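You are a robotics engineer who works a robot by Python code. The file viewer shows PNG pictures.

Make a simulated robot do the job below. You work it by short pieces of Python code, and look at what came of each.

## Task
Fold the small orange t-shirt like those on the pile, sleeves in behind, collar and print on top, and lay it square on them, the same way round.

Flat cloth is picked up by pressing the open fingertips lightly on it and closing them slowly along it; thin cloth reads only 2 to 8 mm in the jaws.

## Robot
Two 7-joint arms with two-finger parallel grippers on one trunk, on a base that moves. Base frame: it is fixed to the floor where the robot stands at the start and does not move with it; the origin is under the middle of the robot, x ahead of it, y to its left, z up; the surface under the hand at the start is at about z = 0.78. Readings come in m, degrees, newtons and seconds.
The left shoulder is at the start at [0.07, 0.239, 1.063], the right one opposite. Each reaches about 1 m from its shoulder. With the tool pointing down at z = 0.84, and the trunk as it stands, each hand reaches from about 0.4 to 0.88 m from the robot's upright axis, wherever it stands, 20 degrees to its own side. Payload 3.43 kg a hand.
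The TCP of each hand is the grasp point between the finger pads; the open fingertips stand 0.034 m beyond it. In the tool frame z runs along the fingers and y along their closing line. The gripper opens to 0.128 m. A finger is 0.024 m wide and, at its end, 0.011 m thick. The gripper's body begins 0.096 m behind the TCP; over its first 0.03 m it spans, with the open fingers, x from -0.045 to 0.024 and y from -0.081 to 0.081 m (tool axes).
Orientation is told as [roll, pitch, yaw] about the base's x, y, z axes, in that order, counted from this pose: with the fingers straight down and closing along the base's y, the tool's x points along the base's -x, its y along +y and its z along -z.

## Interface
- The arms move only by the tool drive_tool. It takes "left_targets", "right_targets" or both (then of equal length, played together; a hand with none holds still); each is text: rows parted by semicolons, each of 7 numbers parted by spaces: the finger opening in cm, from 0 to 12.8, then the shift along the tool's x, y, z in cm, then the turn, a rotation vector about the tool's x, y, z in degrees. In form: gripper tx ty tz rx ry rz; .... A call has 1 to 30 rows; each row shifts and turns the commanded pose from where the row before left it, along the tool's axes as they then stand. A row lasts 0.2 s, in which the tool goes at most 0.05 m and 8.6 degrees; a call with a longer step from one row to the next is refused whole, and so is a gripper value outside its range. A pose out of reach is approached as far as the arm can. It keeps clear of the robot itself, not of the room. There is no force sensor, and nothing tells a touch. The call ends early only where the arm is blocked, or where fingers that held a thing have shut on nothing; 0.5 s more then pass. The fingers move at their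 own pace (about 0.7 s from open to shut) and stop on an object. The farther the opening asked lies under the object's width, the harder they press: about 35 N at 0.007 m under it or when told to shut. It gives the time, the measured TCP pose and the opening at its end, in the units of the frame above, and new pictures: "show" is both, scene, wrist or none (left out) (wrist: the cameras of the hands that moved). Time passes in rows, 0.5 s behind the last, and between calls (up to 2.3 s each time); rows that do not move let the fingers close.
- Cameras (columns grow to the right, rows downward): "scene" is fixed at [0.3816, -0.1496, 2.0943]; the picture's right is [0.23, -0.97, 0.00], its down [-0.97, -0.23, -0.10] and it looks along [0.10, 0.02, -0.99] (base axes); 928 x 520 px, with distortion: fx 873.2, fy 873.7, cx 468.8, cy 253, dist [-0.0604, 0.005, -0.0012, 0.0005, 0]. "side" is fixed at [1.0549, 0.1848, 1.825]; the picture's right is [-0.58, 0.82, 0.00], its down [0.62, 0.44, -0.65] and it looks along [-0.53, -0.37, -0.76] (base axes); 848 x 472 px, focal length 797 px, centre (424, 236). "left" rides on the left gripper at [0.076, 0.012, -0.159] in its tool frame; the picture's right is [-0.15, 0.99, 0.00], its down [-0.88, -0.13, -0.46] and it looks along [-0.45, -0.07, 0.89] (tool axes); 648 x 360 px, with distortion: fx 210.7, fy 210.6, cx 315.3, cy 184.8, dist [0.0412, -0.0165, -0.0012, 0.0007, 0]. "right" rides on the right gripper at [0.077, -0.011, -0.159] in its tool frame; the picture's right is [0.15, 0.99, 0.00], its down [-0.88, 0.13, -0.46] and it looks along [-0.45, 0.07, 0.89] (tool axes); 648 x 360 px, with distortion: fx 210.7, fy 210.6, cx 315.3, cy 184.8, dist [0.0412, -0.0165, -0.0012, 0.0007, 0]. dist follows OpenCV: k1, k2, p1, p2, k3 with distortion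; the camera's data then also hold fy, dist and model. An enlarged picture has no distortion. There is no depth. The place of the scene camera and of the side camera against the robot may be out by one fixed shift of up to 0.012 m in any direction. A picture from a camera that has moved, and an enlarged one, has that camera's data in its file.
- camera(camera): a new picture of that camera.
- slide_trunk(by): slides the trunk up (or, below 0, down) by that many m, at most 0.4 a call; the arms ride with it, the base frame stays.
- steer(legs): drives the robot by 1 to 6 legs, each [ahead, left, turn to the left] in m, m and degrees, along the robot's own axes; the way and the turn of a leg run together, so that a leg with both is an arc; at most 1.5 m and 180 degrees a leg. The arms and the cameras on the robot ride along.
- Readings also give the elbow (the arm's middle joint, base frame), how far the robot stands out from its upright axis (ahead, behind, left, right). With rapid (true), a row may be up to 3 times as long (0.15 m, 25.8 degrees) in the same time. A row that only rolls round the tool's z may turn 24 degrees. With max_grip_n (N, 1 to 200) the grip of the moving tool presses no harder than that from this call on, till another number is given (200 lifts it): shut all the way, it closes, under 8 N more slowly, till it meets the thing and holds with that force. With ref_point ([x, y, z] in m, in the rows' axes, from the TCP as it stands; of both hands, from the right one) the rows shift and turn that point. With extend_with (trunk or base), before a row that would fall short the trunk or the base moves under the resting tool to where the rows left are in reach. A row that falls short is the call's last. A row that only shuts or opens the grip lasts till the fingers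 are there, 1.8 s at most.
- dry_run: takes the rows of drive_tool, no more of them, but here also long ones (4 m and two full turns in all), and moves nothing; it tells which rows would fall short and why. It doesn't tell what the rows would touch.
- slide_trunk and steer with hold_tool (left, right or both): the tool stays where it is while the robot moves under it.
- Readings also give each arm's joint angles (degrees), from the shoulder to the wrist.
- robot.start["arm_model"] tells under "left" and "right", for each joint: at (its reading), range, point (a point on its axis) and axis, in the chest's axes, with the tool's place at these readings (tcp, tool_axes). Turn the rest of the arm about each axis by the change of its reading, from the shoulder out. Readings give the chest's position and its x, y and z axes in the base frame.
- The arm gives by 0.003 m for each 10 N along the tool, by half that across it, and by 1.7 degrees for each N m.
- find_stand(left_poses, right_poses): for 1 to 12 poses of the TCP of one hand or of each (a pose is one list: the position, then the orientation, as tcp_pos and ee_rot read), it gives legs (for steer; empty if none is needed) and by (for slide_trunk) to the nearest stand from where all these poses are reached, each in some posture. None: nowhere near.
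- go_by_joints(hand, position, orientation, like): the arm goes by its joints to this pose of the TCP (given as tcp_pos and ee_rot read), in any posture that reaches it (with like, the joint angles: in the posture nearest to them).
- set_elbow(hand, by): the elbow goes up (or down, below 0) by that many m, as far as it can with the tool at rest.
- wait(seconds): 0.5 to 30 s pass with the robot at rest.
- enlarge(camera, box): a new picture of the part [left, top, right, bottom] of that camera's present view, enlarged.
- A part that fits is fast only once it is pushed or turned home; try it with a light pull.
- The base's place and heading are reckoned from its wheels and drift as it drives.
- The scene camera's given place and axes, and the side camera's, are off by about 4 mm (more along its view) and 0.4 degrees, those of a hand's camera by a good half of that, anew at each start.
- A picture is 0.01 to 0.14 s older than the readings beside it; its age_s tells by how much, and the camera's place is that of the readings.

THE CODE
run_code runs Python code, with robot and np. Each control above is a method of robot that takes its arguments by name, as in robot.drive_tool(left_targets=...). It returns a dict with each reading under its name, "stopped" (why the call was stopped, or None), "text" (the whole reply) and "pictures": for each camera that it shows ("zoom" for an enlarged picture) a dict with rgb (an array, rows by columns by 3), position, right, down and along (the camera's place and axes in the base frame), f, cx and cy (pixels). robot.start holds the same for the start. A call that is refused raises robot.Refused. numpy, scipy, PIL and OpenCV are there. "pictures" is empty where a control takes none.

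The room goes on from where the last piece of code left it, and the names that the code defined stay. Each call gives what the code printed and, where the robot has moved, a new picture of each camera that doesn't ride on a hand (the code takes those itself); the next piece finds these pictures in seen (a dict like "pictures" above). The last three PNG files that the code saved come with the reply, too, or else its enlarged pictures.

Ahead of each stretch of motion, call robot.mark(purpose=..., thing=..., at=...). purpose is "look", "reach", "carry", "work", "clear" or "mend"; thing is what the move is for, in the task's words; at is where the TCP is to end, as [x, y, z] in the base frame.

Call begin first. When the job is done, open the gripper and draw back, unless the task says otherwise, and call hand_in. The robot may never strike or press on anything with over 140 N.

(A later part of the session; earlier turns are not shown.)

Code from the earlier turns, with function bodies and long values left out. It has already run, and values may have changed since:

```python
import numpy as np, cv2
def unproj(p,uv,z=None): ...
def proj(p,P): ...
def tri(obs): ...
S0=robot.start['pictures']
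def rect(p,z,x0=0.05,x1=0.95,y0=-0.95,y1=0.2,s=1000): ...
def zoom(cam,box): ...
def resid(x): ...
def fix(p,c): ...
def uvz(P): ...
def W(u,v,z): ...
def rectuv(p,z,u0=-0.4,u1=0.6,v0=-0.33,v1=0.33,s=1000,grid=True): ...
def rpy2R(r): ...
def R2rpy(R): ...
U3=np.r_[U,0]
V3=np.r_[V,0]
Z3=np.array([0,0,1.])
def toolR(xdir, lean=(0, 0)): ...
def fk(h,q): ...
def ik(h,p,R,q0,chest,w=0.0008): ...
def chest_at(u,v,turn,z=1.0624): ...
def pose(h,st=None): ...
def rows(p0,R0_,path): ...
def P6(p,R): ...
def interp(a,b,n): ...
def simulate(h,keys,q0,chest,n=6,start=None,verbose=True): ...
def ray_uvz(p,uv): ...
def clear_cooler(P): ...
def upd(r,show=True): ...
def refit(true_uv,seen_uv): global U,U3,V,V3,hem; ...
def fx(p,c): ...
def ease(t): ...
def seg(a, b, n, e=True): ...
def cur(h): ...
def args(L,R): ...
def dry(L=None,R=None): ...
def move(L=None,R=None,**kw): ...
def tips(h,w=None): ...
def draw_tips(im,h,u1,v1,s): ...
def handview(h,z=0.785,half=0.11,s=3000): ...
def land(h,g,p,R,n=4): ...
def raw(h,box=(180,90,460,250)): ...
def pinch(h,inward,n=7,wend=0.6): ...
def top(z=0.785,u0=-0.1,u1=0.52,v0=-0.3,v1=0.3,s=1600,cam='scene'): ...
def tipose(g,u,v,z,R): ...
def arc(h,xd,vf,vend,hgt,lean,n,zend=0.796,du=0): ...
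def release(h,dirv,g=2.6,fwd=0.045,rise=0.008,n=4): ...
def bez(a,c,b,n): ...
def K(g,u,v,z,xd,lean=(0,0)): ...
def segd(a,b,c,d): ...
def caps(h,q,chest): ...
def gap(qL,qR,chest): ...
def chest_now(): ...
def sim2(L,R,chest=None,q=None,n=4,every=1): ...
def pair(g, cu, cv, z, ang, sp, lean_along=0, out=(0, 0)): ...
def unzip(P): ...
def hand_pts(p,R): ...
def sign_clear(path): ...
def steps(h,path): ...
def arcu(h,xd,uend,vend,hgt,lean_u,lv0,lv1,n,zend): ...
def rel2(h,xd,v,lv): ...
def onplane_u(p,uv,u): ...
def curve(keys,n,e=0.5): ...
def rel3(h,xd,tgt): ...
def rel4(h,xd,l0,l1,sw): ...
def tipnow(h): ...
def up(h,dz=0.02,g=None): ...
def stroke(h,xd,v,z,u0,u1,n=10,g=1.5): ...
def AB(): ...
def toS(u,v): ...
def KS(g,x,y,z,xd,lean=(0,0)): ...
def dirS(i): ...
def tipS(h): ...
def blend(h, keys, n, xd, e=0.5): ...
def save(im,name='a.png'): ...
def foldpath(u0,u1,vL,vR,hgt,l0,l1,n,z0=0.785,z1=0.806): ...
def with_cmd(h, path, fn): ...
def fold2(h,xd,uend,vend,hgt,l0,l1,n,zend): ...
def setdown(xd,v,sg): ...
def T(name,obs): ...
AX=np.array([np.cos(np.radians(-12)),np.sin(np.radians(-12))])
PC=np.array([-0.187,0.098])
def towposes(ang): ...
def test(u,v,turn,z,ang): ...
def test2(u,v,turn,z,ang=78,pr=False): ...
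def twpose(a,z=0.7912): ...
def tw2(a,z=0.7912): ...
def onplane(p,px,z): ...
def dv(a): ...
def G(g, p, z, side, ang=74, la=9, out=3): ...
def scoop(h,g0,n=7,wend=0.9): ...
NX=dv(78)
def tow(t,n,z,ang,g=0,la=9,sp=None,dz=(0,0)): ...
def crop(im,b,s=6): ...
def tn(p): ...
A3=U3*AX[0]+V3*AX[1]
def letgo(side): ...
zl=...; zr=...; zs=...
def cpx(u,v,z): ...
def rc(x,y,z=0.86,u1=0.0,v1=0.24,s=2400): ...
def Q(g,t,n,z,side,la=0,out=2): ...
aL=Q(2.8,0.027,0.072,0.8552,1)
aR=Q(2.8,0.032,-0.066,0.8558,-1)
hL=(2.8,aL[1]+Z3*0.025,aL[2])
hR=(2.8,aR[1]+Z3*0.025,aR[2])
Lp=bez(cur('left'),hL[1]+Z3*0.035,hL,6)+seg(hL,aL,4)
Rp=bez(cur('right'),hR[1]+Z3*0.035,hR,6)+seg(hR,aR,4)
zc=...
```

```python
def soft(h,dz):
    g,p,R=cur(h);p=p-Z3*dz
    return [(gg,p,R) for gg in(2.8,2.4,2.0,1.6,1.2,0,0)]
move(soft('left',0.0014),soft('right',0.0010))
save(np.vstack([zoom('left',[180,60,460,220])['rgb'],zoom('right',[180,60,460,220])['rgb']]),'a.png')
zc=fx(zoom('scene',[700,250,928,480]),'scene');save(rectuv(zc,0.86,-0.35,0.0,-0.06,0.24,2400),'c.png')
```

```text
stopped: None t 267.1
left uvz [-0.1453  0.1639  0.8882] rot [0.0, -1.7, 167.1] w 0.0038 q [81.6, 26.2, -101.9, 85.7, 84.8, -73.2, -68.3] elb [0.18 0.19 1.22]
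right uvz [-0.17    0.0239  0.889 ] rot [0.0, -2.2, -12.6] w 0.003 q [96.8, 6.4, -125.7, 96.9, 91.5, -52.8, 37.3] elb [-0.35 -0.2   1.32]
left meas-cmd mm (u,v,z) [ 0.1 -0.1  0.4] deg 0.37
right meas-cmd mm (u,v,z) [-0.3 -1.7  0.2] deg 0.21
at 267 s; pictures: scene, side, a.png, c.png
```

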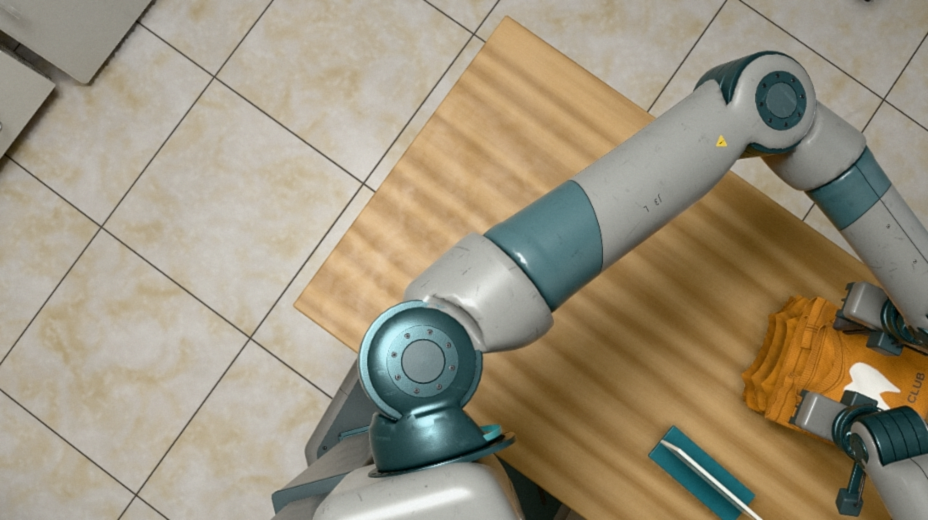

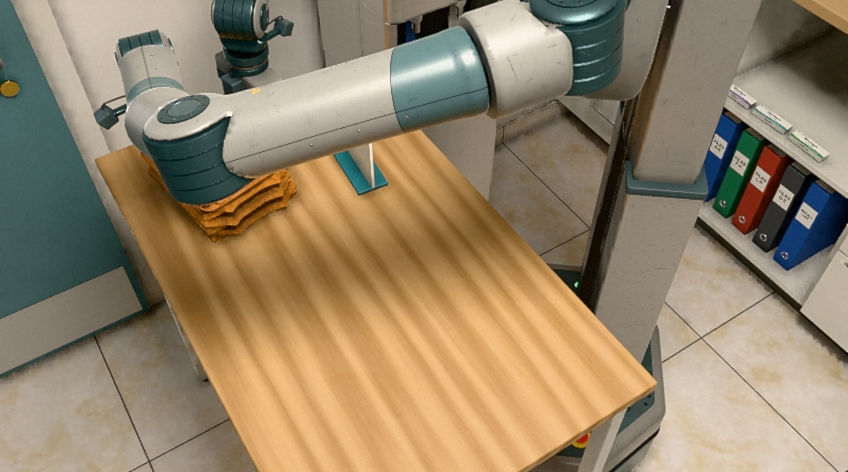

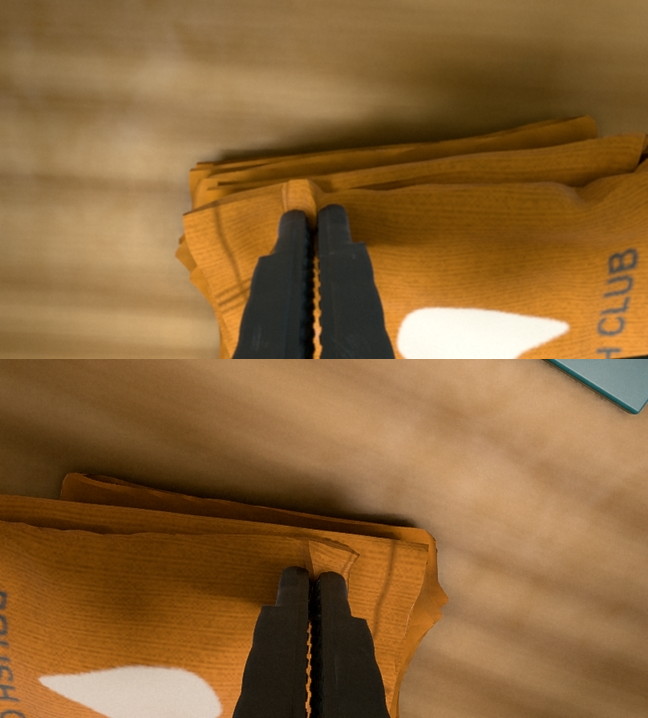

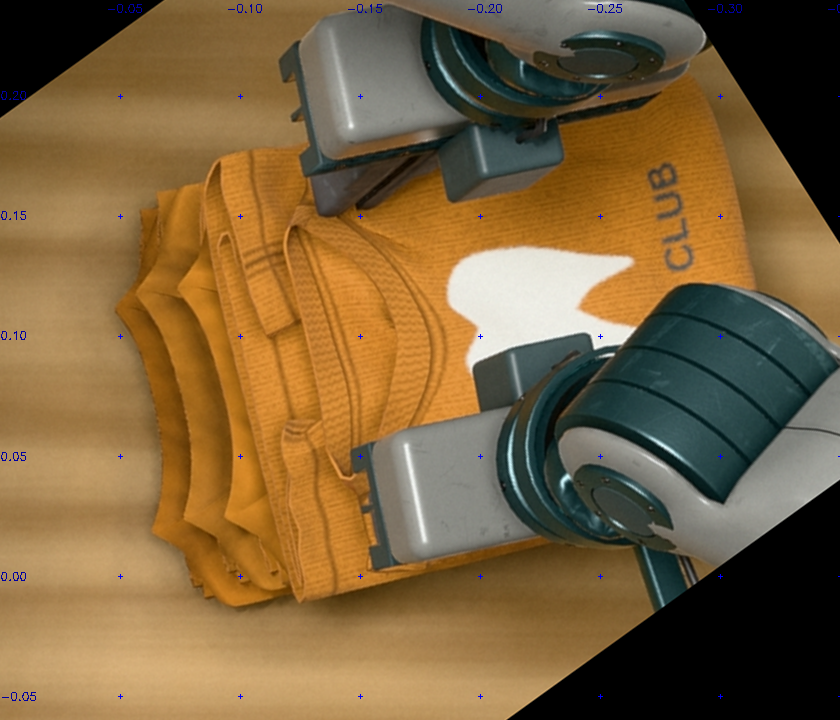

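```python
def sh(dt,dn,z,g=0,la=0): return Q(g,0.027+dt,0.072+dn,z,1,la),Q(g,0.032+dt*0.93,-0.066+dn,z,-1,la)
ks=[(0,0,0.854),(0.003,0,0.876),(0.015,-0.002,0.896),(0.027,-0.004,0.884)]
P=[sh(*k) for k in curve(ks,9,0.6)];Lp=[p[0] for p in P];Rp=[p[1] for p in P]
if 'every row' in dry(Lp,Rp):
    robot.mark(purpose='work',thing='collar half of the orange t-shirt, drawn level with the collars of the pile',at=list(map(float,Rp[-1][1])))
    move(Lp,Rp)
    zl=zoom('left',[180,60,530,260]);zr=zoom('right',[110,60,460,260])
    save(np.vstack([zl['rgb'],zr['rgb']]),'a.png');save(zoom('side',[125,115,345,265])['rgb'],'b.png')
    zc=fx(zoom('scene',[700,250,928,480]),'scene');save(rectuv(zc,0.86,-0.35,0.0,-0.06,0.24,2400),'c.png')
```

```text
dry: every row is in reach
stopped: None t 269.5
left uvz [-0.1202  0.1545  0.9178] rot [0.0, -1.7, 167.1] w 0.0038 q [84.8, 30.0, -102.3, 93.5, 85.7, -74.6, -64.8] elb [0.21 0.2  1.25]
right uvz [-0.1467  0.0149  0.9179] rot [0.0, -2.1, -12.7] w 0.0023 q [100.1, 5.6, -124.3, 101.5, 92.5, -54.0, 41.4] elb [-0.35 -0.19  1.34]
left meas-cmd mm (u,v,z) [-0.4  0.1 -0.2] deg 0.37
right meas-cmd mm (u,v,z) [-0.8 -1.6 -0.1] deg 0.10
at 270 s; pictures: scene, side, a.png, b.png, c.png
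```

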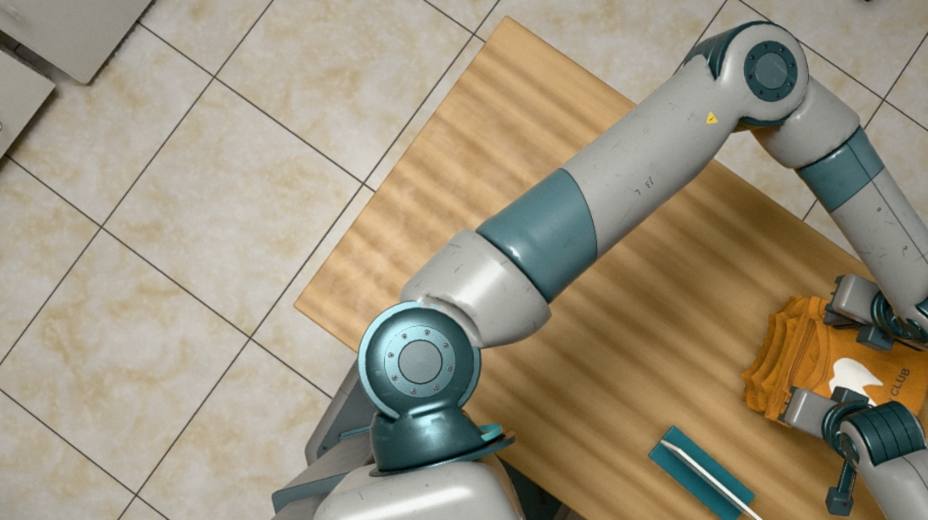

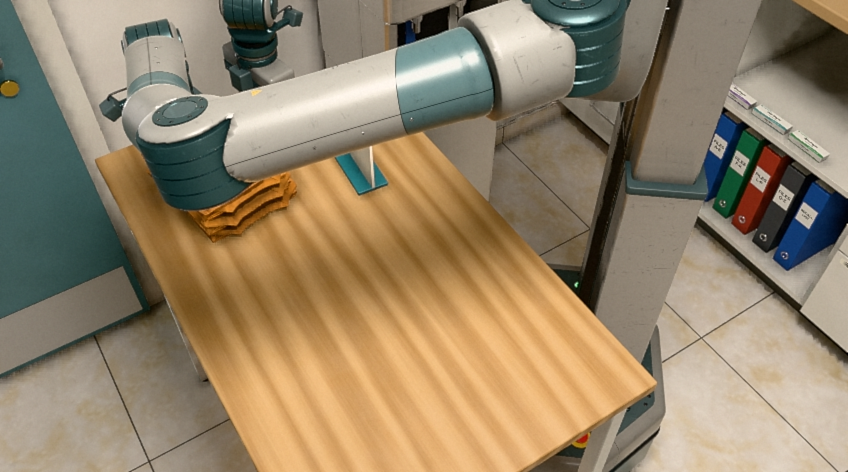

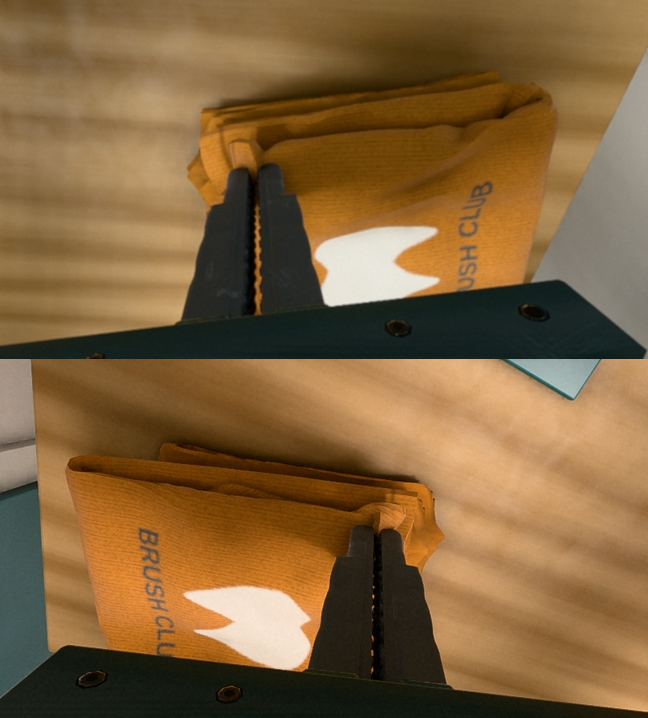

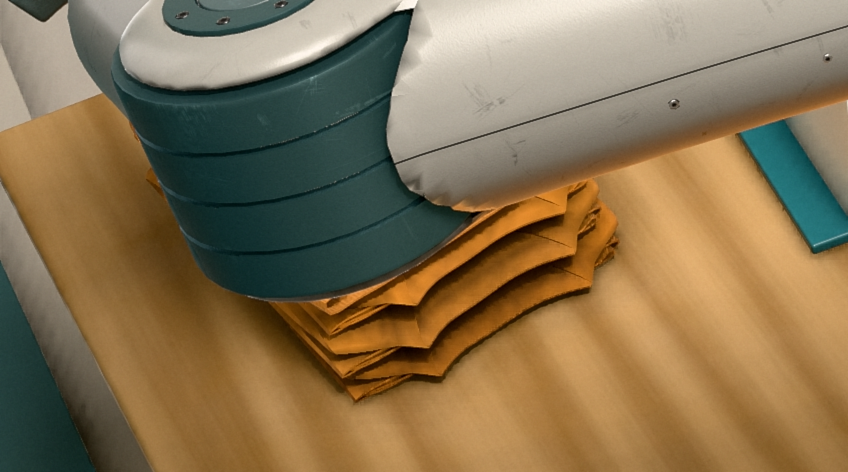

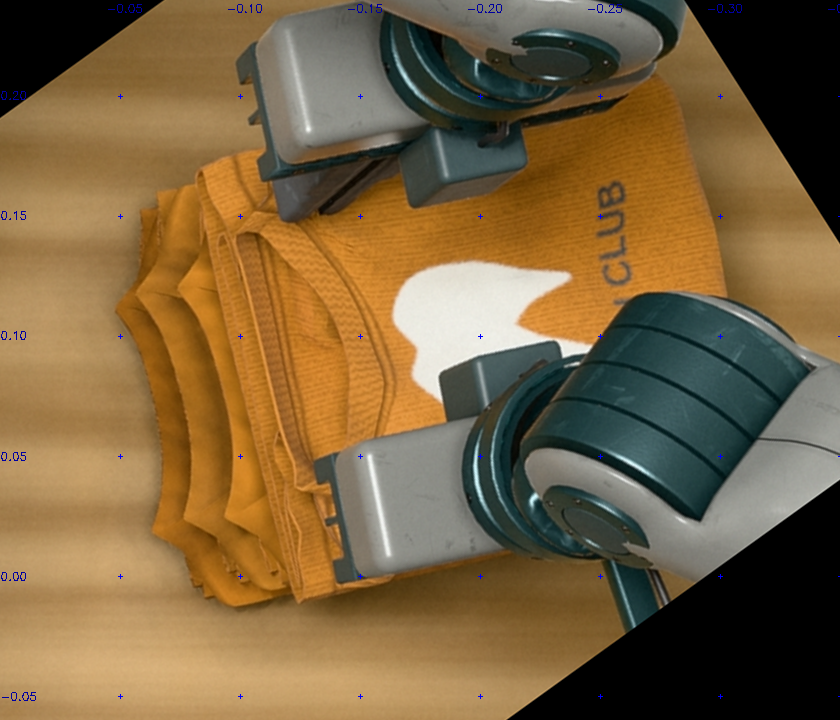

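```python
P=[sh(0.027,-0.004,0.876),sh(0.026,-0.004,0.866),sh(0.025,-0.004,0.859)]
for g,ddt,z in((1.3,0.0045,0.858),(2.0,0.008,0.858),(2.7,0.012,0.858),(3.2,0.017,0.860),(3.2,0.023,0.866),(3.2,0.027,0.880)):
    P.append(sh(0.025+ddt,-0.004,z,g=g))
Lp=[p[0] for p in P];Rp=[p[1] for p in P]
Lp+=bez(Lp[-1],Lp[-1][1]+Z3*0.07,K(6,0.03,0.17,0.97,70),10)
Rp+=bez(Rp[-1],Rp[-1][1]+Z3*0.07,K(6,-0.24,0.055,0.945,235),10)
print(steps('left',Lp),steps('right',Rp),sign_clear(Rp));sim2(Lp[8:],Rp[8:],every=3)
if 'every row' in dry(Lp,Rp):
    robot.mark(purpose='clear',thing='shoulders of the orange t-shirt',at=list(map(float,Lp[-1][1])))
    move(Lp,Rp)
    zl=zoom('left',[260,40,610,240]);zr=zoom('right',[130,50,510,270])
    save(np.vstack([zl['rgb'],zr['rgb']]),'a.png')
    zc=fx(zoom('scene',[700,250,928,480]),'scene');save(rectuv(zc,0.86,-0.35,0.0,-0.06,0.24,2400),'c.png')
```

```text
[0.022 1.022] [0.021 2.863] 0.116
0 L [  84.   33. -103.   97.   85.  -74.  -64.] [0.23 0.21 1.24] R [ 100.    4. -124.  102.   92.  -54.   44.] [-0.33 -0.18  1.34] err 0.0 (np.float64(0.044), 'box', 'box') cooler 0.10
3 L [  87.   34. -102.  100.   86.  -76.  -61.] [0.24 0.21 1.26] R [ 102.    5. -122.  102.   95.  -56.   36.] [-0.34 -0.19  1.36] err 0.0 (np.float64(0.044), 'box', 'box') cooler 0.09
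6 L [  91.   40. -101.  106.   88.  -79.  -57.] [0.28 0.22 1.28] R [ 103.    8. -120.   98.  100.  -60.   19.] [-0.36 -0.21  1.37] err 0.0 (np.float64(0.064), 'wrist', 'wrist') cooler 0.08
9 L [  93.   48. -102.  114.   88.  -81.  -56.] [0.34 0.22 1.29] R [ 102.   11. -119.   91.  103.  -63.    1.] [-0.37 -0.22  1.36] err 0.0 (np.float64(0.125), 'body', 'box') cooler 0.06
10 L [  93.   51. -102.  115.   88.  -81.  -57.] [0.36 0.22 1.29] R [ 101.   11. -119.   88.  103.  -64.   -3.] [-0.37 -0.22  1.36] err 0.0 (np.float64(0.151), 'body', 'wrist') cooler 0.06
dry: every row is in reach
stopped: None t 274.0
left uvz [0.0298 0.1695 1.0038] rot [-0.2, 0.2, 175.3] w 0.0597 q [92.3, 51.0, -100.6, 115.7, 87.1, -81.6, -56.3] elb [0.36 0.21 1.3 ]
right uvz [-0.2415  0.0539  0.9786] rot [0.1, 0.1, 10.5] w 0.0585 q [101.4, 11.5, -118.9, 88.9, 102.8, -64.2, -2.6] elb [-0.38 -0.23  1.36]
left meas-cmd mm (u,v,z) [-0.2 -0.5 -0.2] deg 0.28
right meas-cmd mm (u,v,z) [-1.5 -1.1 -0.4] deg 0.23
at 274 s; pictures: scene, side, a.png, c.png
```

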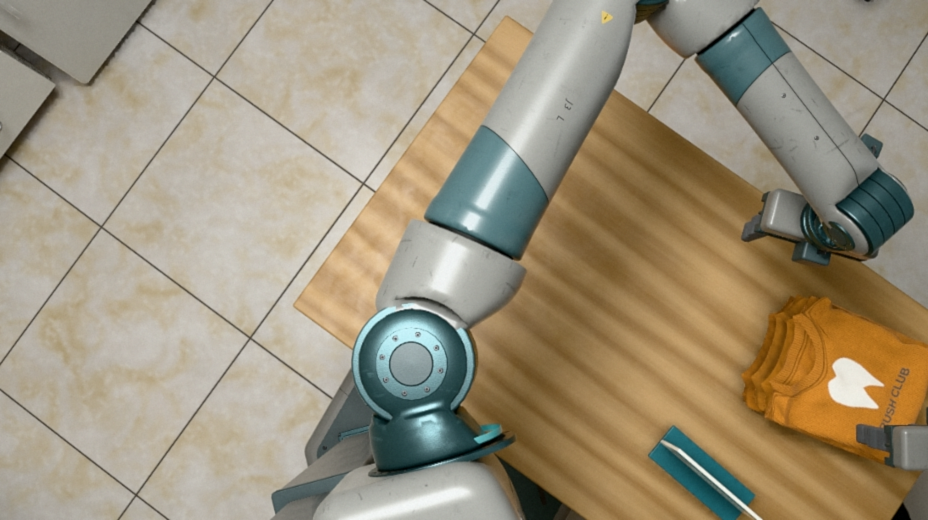

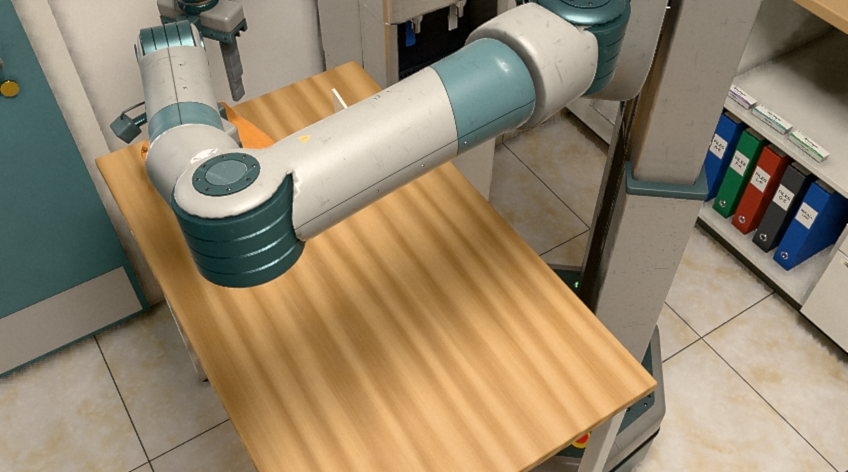

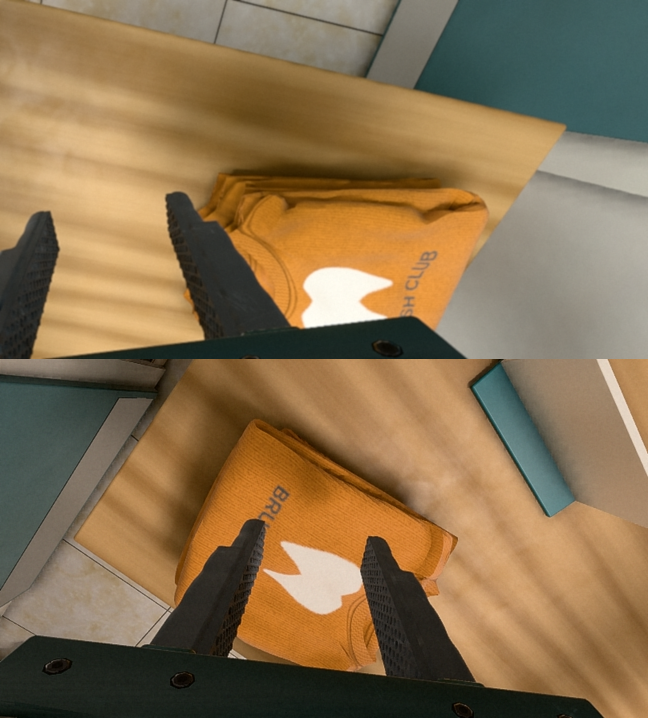

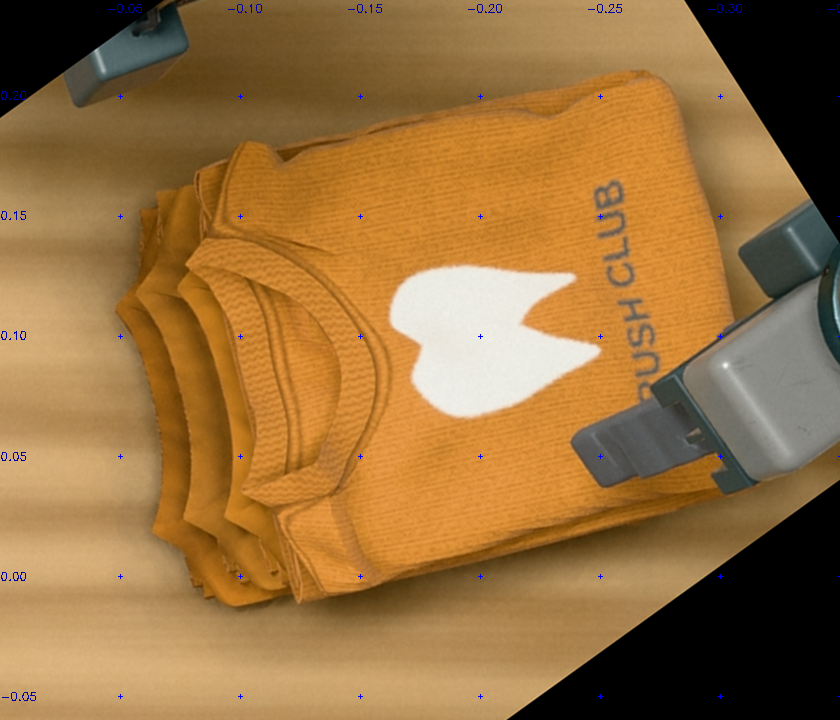

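```python
sd=fx(S0['side'],'side')
print('wall foot',onplane(sd,(150,305),0.0),onplane(sd,(10,375),0.0),onplane(sd,(185,310),0.0))
def PK(t,z,g=9.0): c=PC+AX*t;return K(g,c[0],c[1],z,168)
hv=PK(-0.148,0.895);dn=PK(-0.146,0.829)
Rp=bez(cur('right'),hv[1]+Z3*0.05,hv,10)+seg(hv,dn,5)
Lp=[cur('left')]*len(Rp)
print(steps('right',Rp));sim2(Lp,Rp,every=4)
if 'every row' in dry(None,Rp+[PK(-0.12,0.829)]):
    robot.mark(purpose='mend',thing='top shirt of the pile, pushed back square',at=list(map(float,PK(-0.121,0.829)[1])))
    move(None,Rp)
    save(zoom('right',[150,30,490,230])['rgb'],'a.png')
    zc=fx(zoom('scene',[700,250,928,480]),'scene');save(rectuv(zc,0.835,-0.35,0.0,-0.06,0.24,2400),'c.png')
```

```text
wall foot [-0.65501601  0.28623579] [-0.6365232  0.6723004] [-0.58661059  0.21018271]
[0.02  8.308]
0 L [  92.   51. -101.  115.   87.  -81.  -57.] [0.36 0.22 1.29] R [ 100.   11. -118.   85.  103.  -65.  -10.] [-0.38 -0.22  1.35] err 0.0 (np.float64(0.169), 'body', 'wrist') cooler 0.06
4 L [  92.   51. -101.  115.   87.  -81.  -57.] [0.36 0.22 1.29] R [  95.    9. -115.   68.  104.  -70.  -53.] [-0.37 -0.2   1.31] err 0.0 (np.float64(0.201), 'body', 'wrist') cooler 0.07
8 L [  92.   51. -101.  115.   87.  -81.  -57.] [0.36 0.22 1.29] R [  90.    7. -113.   58.  103.  -71.  -88.] [-0.35 -0.19  1.28] err 0.0 (np.float64(0.224), 'body', 'wrist') cooler 0.08
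12 L [  92.   51. -101.  115.   87.  -81.  -57.] [0.36 0.22 1.29] R [  86.    5. -114.   54.  101.  -68.  -94.] [-0.34 -0.19  1.24] err 0.0 (np.float64(0.224), 'body', 'wrist') cooler 0.08
14 L [  92.   51. -101.  115.   87.  -81.  -57.] [0.36 0.22 1.29] R [  84.    4. -114.   52.  101.  -67.  -95.] [-0.34 -0.18  1.23] err 0.0 (np.float64(0.225), 'body', 'wrist') cooler 0.07
dry: every row is in reach
stopped: None t 277.7
left uvz [0.0302 0.1697 1.0037] rot [-0.2, 0.2, 175.3] w 0.0597 q [93.0, 50.9, -101.6, 115.7, 87.4, -81.0, -56.2] elb [0.36 0.21 1.3 ]
right uvz [-0.3308  0.1274  0.8628] rot [-0.1, -0.2, 77.3] w 0.0904 q [83.9, 5.0, -114.2, 53.0, 100.5, -66.4, -94.0] elb [-0.34 -0.19  1.23]
right meas-cmd mm (u,v,z) [-1.  -0.9 -0.2] deg 0.22
at 278 s; pictures: scene, side, a.png, c.png
```

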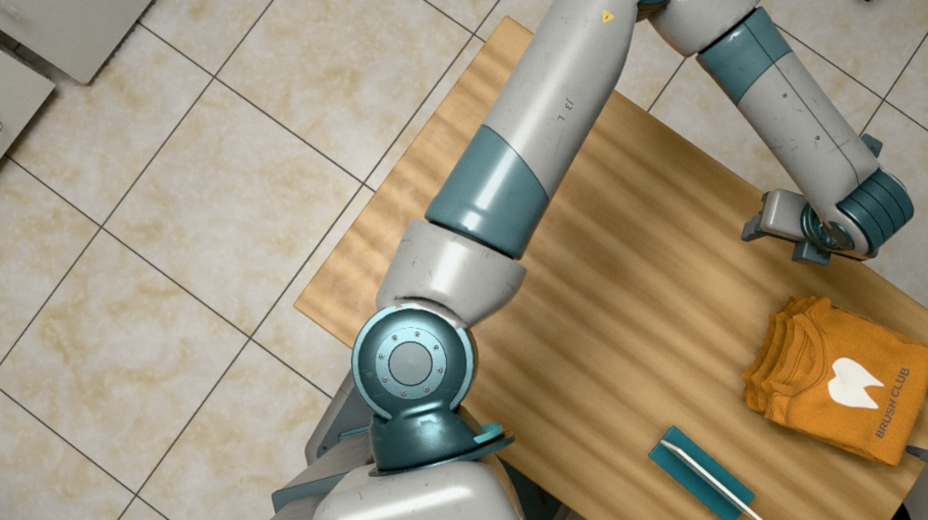

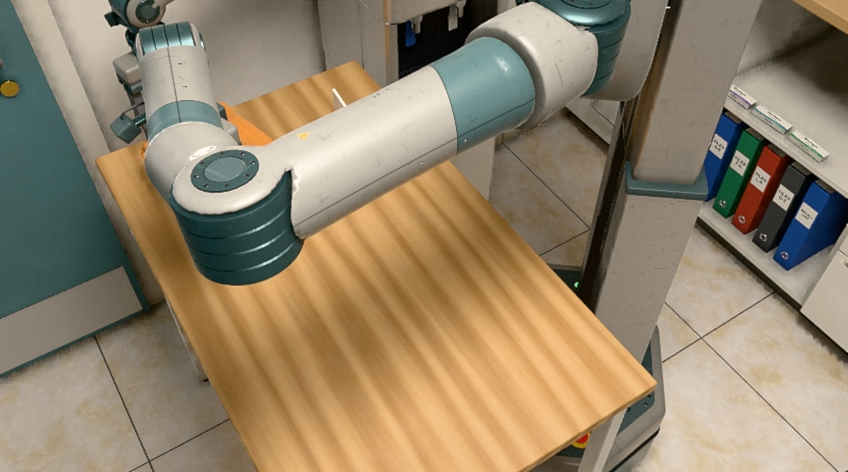

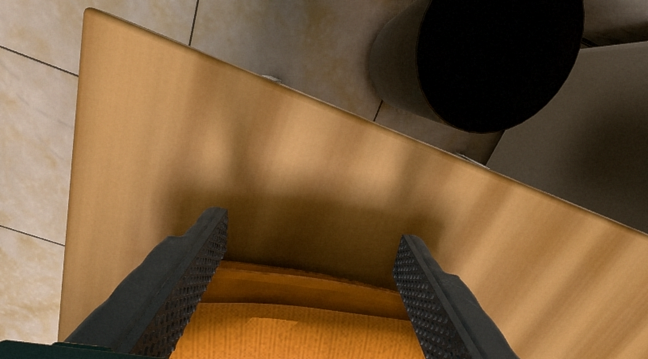

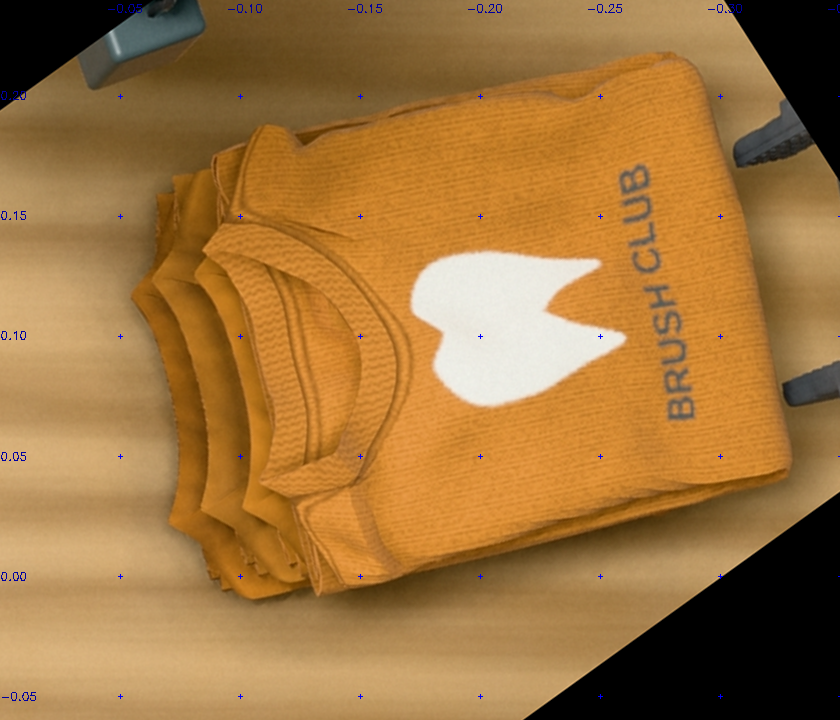

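```python
before=rectuv(zc,0.835,-0.35,0.0,-0.06,0.24,2400)
move(None,seg(cur('right'),PK(-0.1205,0.829),7))
save(zoom('right',[150,30,490,230])['rgb'],'a.png')
zc=fx(zoom('scene',[700,250,928,480]),'scene');save(rectuv(zc,0.835,-0.35,0.0,-0.06,0.24,2400),'c.png')
```

```text
stopped: None t 279.6
left uvz [0.0301 0.1697 1.0036] rot [-0.2, 0.2, 175.3] w 0.0597 q [93.0, 50.9, -101.6, 115.7, 87.4, -81.0, -56.2] elb [0.36 0.21 1.3 ]
right uvz [-0.3061  0.1219  0.8637] rot [-0.1, -0.1, 77.3] w 0.0904 q [84.7, 5.4, -114.5, 58.5, 98.8, -65.7, -88.7] elb [-0.34 -0.19  1.24]
right meas-cmd mm (u,v,z) [-1.2 -1.2  0.7] deg 0.14
at 280 s; pictures: scene, side, a.png, c.png
```

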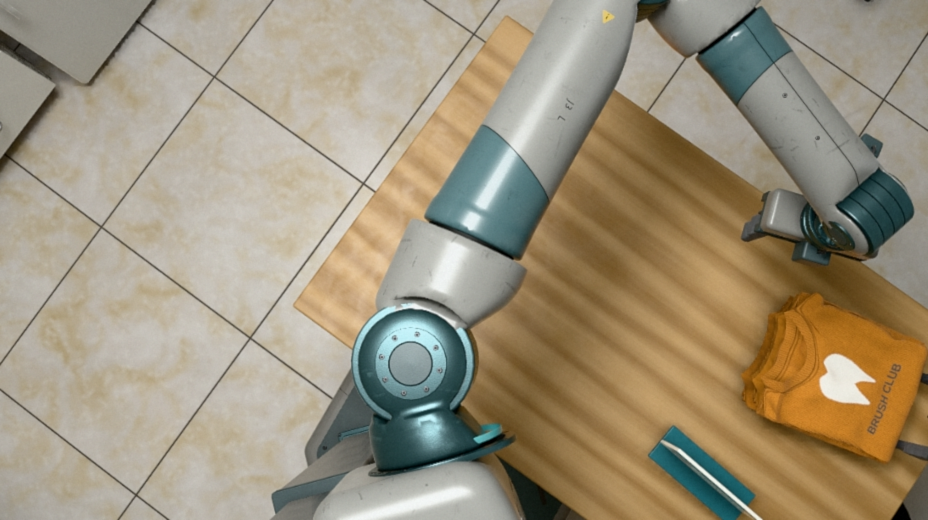

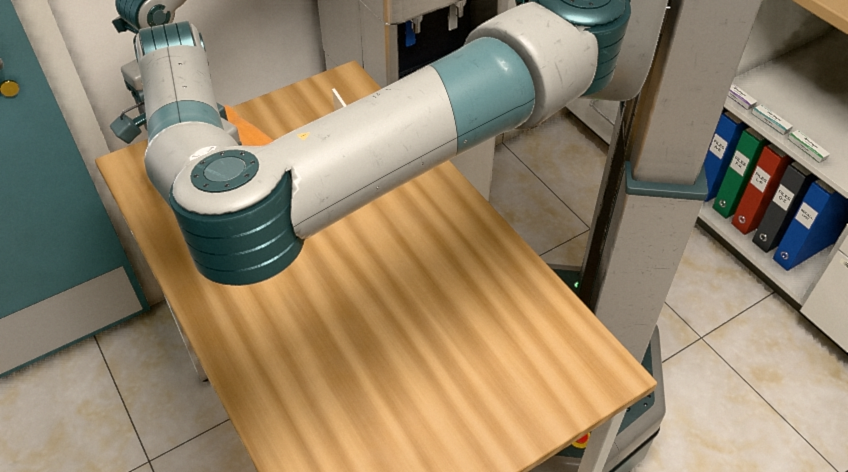

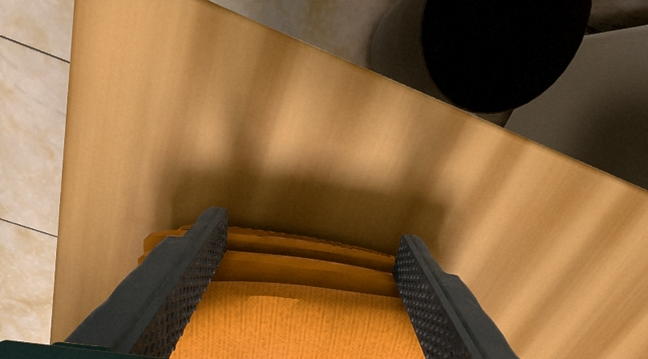

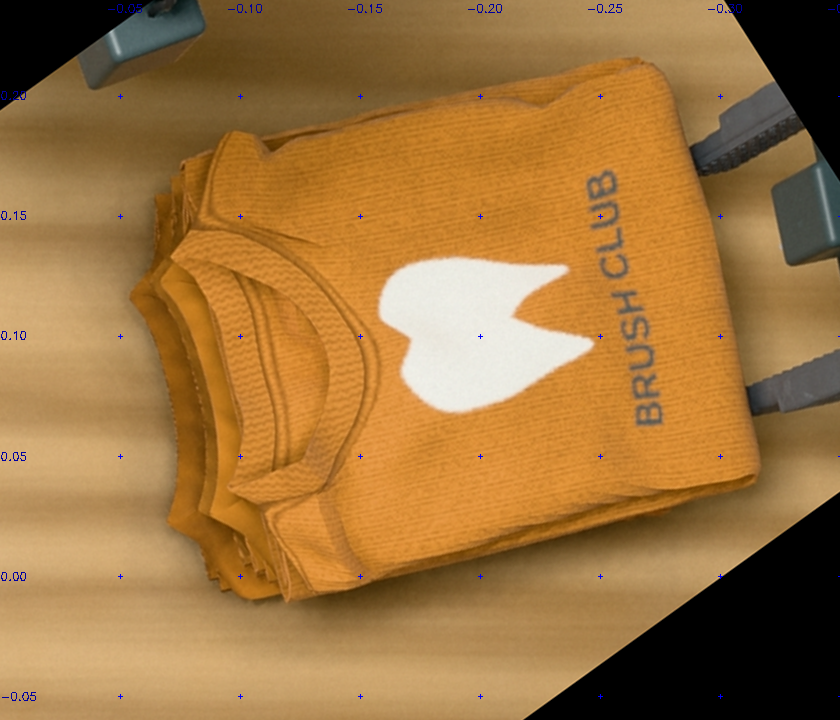

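```python
a=cur('right');b=PK(-0.14,0.835)
Rp=seg(a,b,3,False)+bez(b,b[1]+Z3*0.17-A3*0.01,K(9.0,-0.31,0.09,1.04,185),12)
Lp=seg(cur('left'),K(9.0,0.25,0.05,1.0,50),15)
print(steps('left',Lp),steps('right',Rp));sim2(Lp,Rp,every=4)
if 'every row' in dry(Lp,Rp):
    robot.mark(purpose='clear',thing='pile with the folded orange t-shirt',at=list(map(float,Rp[-1][1])))
    move(Lp,Rp)
    zs=fx(zoom('side',[125,105,345,255]),'side');save(zs['rgb'],'a.png')
    zc=fx(zoom('scene',[700,250,928,480]),'scene');save(rectuv(zc,0.862,-0.35,0.0,-0.06,0.24,2400),'b.png')
    save(robot.camera(camera='right')['pictures']['right']['rgb'],'c.png')
```

```text
[0.022 1.732] [0.025 1.761]
0 L [  93.   52. -102.  117.   87.  -81.  -55.] [0.37 0.22 1.3 ] R [  84.    5. -114.   56.   99.  -66.  -91.] [-0.34 -0.19  1.23] err 0.0 (np.float64(0.206), 'body', 'wrist') cooler 0.07
4 L [  94.   59. -102.  127.   86.  -82.  -47.] [0.42 0.2  1.3 ] R [  88.    6. -113.   57.  101.  -69.  -90.] [-0.35 -0.19  1.26] err 0.0 (np.float64(0.268), 'body', 'wrist') cooler 0.09
8 L [  95.   69. -102.  140.   85.  -84.  -38.] [0.49 0.18 1.3 ] R [  96.   10. -111.   64.  105.  -75.  -81.] [-0.37 -0.21  1.32] err 0.0 (np.float64(0.343), 'body', 'wrist') cooler 0.07
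12 L [ 132.   73. -144.  141.   92.  -73.  -41.] [0.54 0.14 1.37] R [ 102.   13. -110.   72.  107.  -77.  -71.] [-0.38 -0.23  1.37] err 3.7 (np.float64(0.359), 'upper', 'upper') cooler 0.05
14 L [ 134.   77. -144.  141.   93.  -77.  -43.] [0.57 0.13 1.35] R [ 103.   14. -110.   75.  107.  -77.  -67.] [-0.38 -0.23  1.38] err 4.9 (np.float64(0.359), 'upper', 'upper') cooler 0.05
dry: left hand would fall short: row 11, 12, 13, 14, 15 (row 11: joint 4 at its end (1 is at the shoulder); short by 0.007 m and 1.0 degrees; the last pose is in reach with the trunk moved by 0.15 m; with extend_with the robot looks for a place from which the rows are in reach)
at 280 s; pictures: scene, side
```

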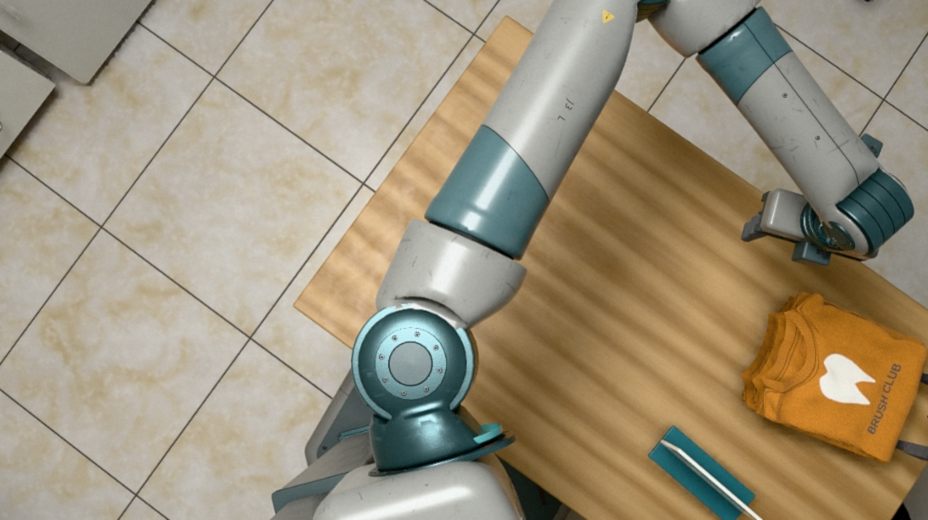

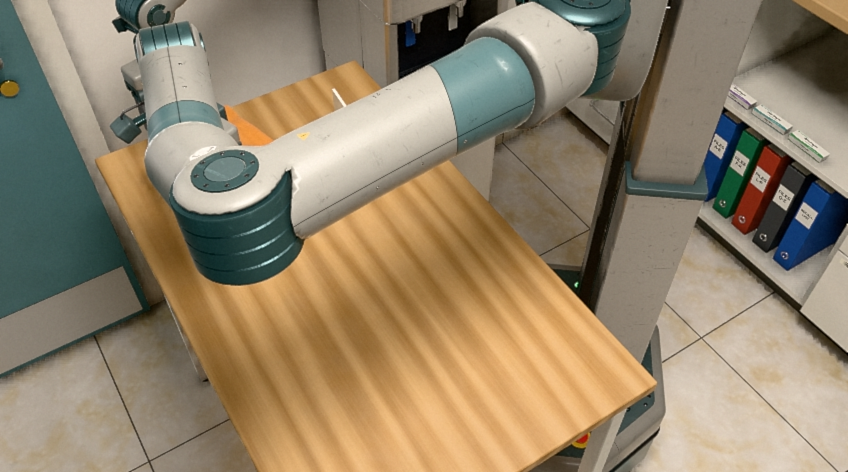

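```python
Lp=seg(cur('left'),K(9.0,0.27,0.16,0.93,45),15)
print(steps('left',Lp));sim2(Lp,Rp,every=7)
if 'every row' in dry(Lp,Rp):
    robot.mark(purpose='clear',thing='pile with the folded orange t-shirt',at=list(map(float,Rp[-1][1])))
    move(Lp,Rp)
    zs=fx(zoom('side',[125,105,345,255]),'side');save(zs['rgb'],'a.png')
    zc=fx(zoom('scene',[700,250,928,480]),'scene');save(rectuv(zc,0.862,-0.35,0.0,-0.06,0.24,2400),'b.png')
    save(robot.camera(camera='right')['pictures']['right']['rgb'],'c.png')
```

```text
[0.021 2.164]
0 L [  93.   52. -102.  116.   87.  -81.  -56.] [0.37 0.22 1.29] R [  84.    5. -114.   56.   99.  -66.  -91.] [-0.34 -0.19  1.23] err 0.0 (np.float64(0.206), 'body', 'wrist') cooler 0.07
7 L [  91.   69. -104.  127.   82.  -80.  -49.] [0.49 0.18 1.28] R [  94.    9. -112.   63.  104.  -73.  -83.] [-0.36 -0.2   1.31] err 0.0 (np.float64(0.342), 'body', 'box') cooler 0.07
14 L [  90.   85. -106.  132.   79.  -78.  -49.] [0.59 0.11 1.28] R [ 103.   14. -110.   75.  107.  -77.  -67.] [-0.38 -0.23  1.38] err 0.0 (np.float64(0.359), 'upper', 'upper') cooler 0.05
dry: every row is in reach
stopped: None t 283.2
left uvz [0.2699 0.1598 0.9634] rot [0.2, 0.3, -159.6] w 0.0908 q [87.4, 86.0, -103.9, 132.1, 78.1, -77.9, -48.4] elb [0.6  0.1  1.28]
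right uvz [-0.3112  0.0885  1.0746] rot [0.0, 0.1, 60.1] w 0.0904 q [104.2, 13.6, -111.4, 75.6, 108.1, -76.5, -66.6] elb [-0.38 -0.24  1.38]
left meas-cmd mm (u,v,z) [-0.1 -0.2 -0.6] deg 0.37
right meas-cmd mm (u,v,z) [-1.2 -1.5  0.6] deg 0.25
at 283 s; pictures: scene, side, a.png, b.png, c.png
```

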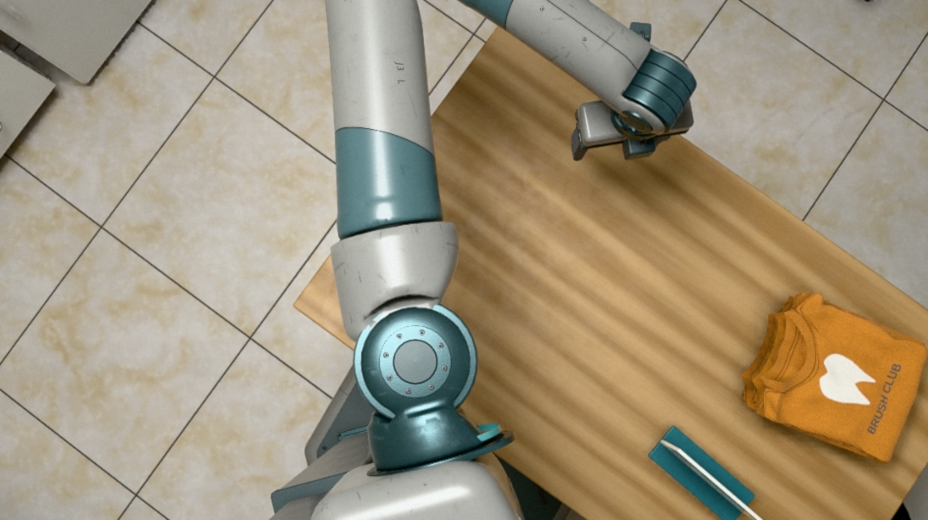

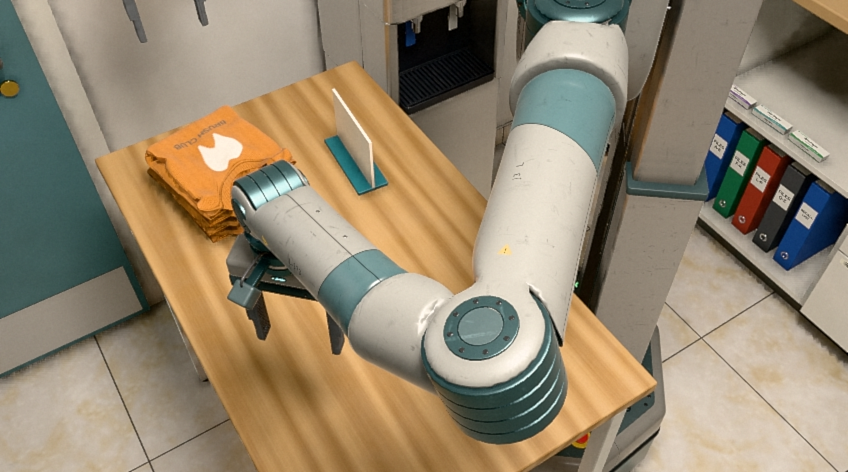

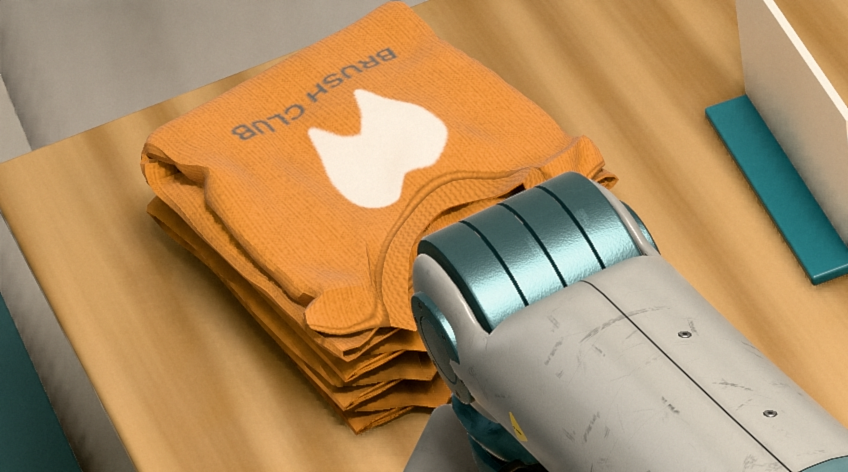

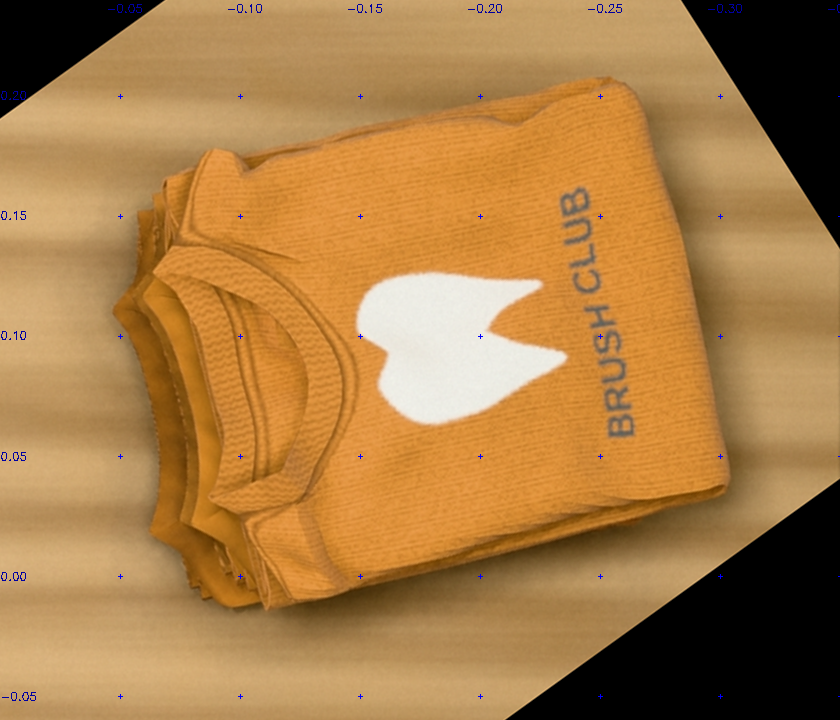

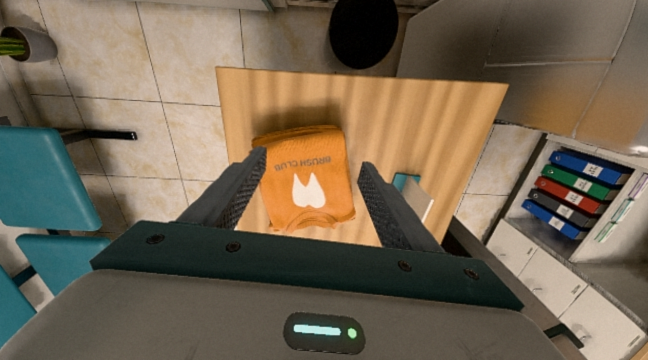

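```python
zr=zoom('right',[215,110,395,245]);save(zr['rgb'],'a.png')
def uvp(x,y): return np.array([0.0-x/2400,0.24-y/2400])
f1,f2,c1,c2=uvp(628,82),uvp(728,486),uvp(153,273),uvp(209,497)
fc,cc=(f1+f2)/2,(c1+c2)/2;ax=cc-fc;ctr=(fc+cc)/2
print('length %.3f width at fold %.3f axis %.1f deg (pile -12), centre offset (t,n) mm'%(np.linalg.norm(ax),np.linalg.norm(f1-f2),np.degrees(np.arctan2(ax[1],ax[0]))),(np.array([(ctr-PC)@AX,(ctr-PC)@NX])*1000).round())
for nm,o in(('far shoulder hump',[(zs,(312,322)),(zc,rc(216,150,0.862))]),('tooth notch',[(zs,(357,134)),(zc,rc(488,331,0.862))]),('tooth top notch',[(zs,(404,175)),(zc,rc(387,353,0.862))]),('B near',[(zs,(386,55)),(zc,rc(622,428,0.862))])):
    T(nm,o)
now=robot.camera(camera='side')['pictures']['side']['rgb'];b=[310,75,400,205]
save(np.hstack([crop(S0['side']['rgb'],b,4),crop(now,b,4)]),'b.png')
```

```text
length 0.211 width at fold 0.173 axis -11.5 deg (pile -12), centre offset (t,n) mm [7. 4.]
far shoulder hump [-0.0875  0.1747  0.8678] [0.0014, 0.0014]
tooth notch [-0.1997  0.1002  0.8719] [0.0002, 0.0002]
tooth top notch [-0.1583  0.0912  0.8702] [0.0001, 0.0001]
B near [-0.2564  0.0603  0.8678] [0.0004, 0.0004]
at 283 s; pictures: a.png, b.png
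```

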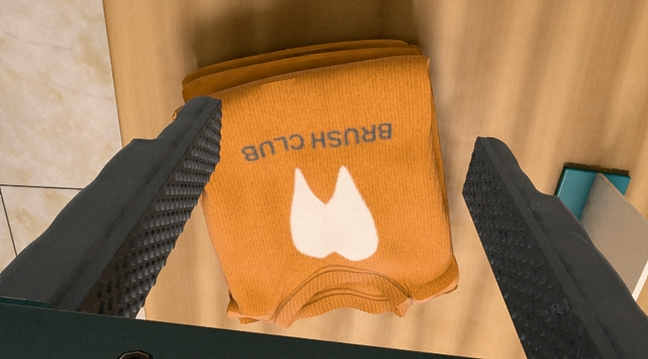

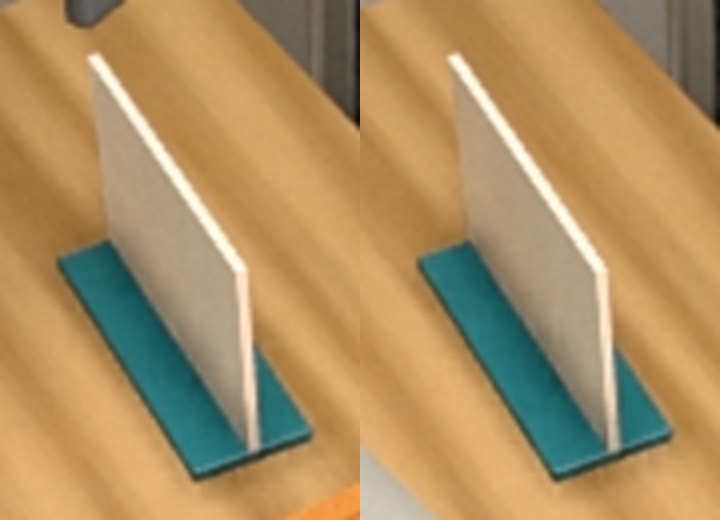

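Request:
hand_in()

```text
Handed in.
```

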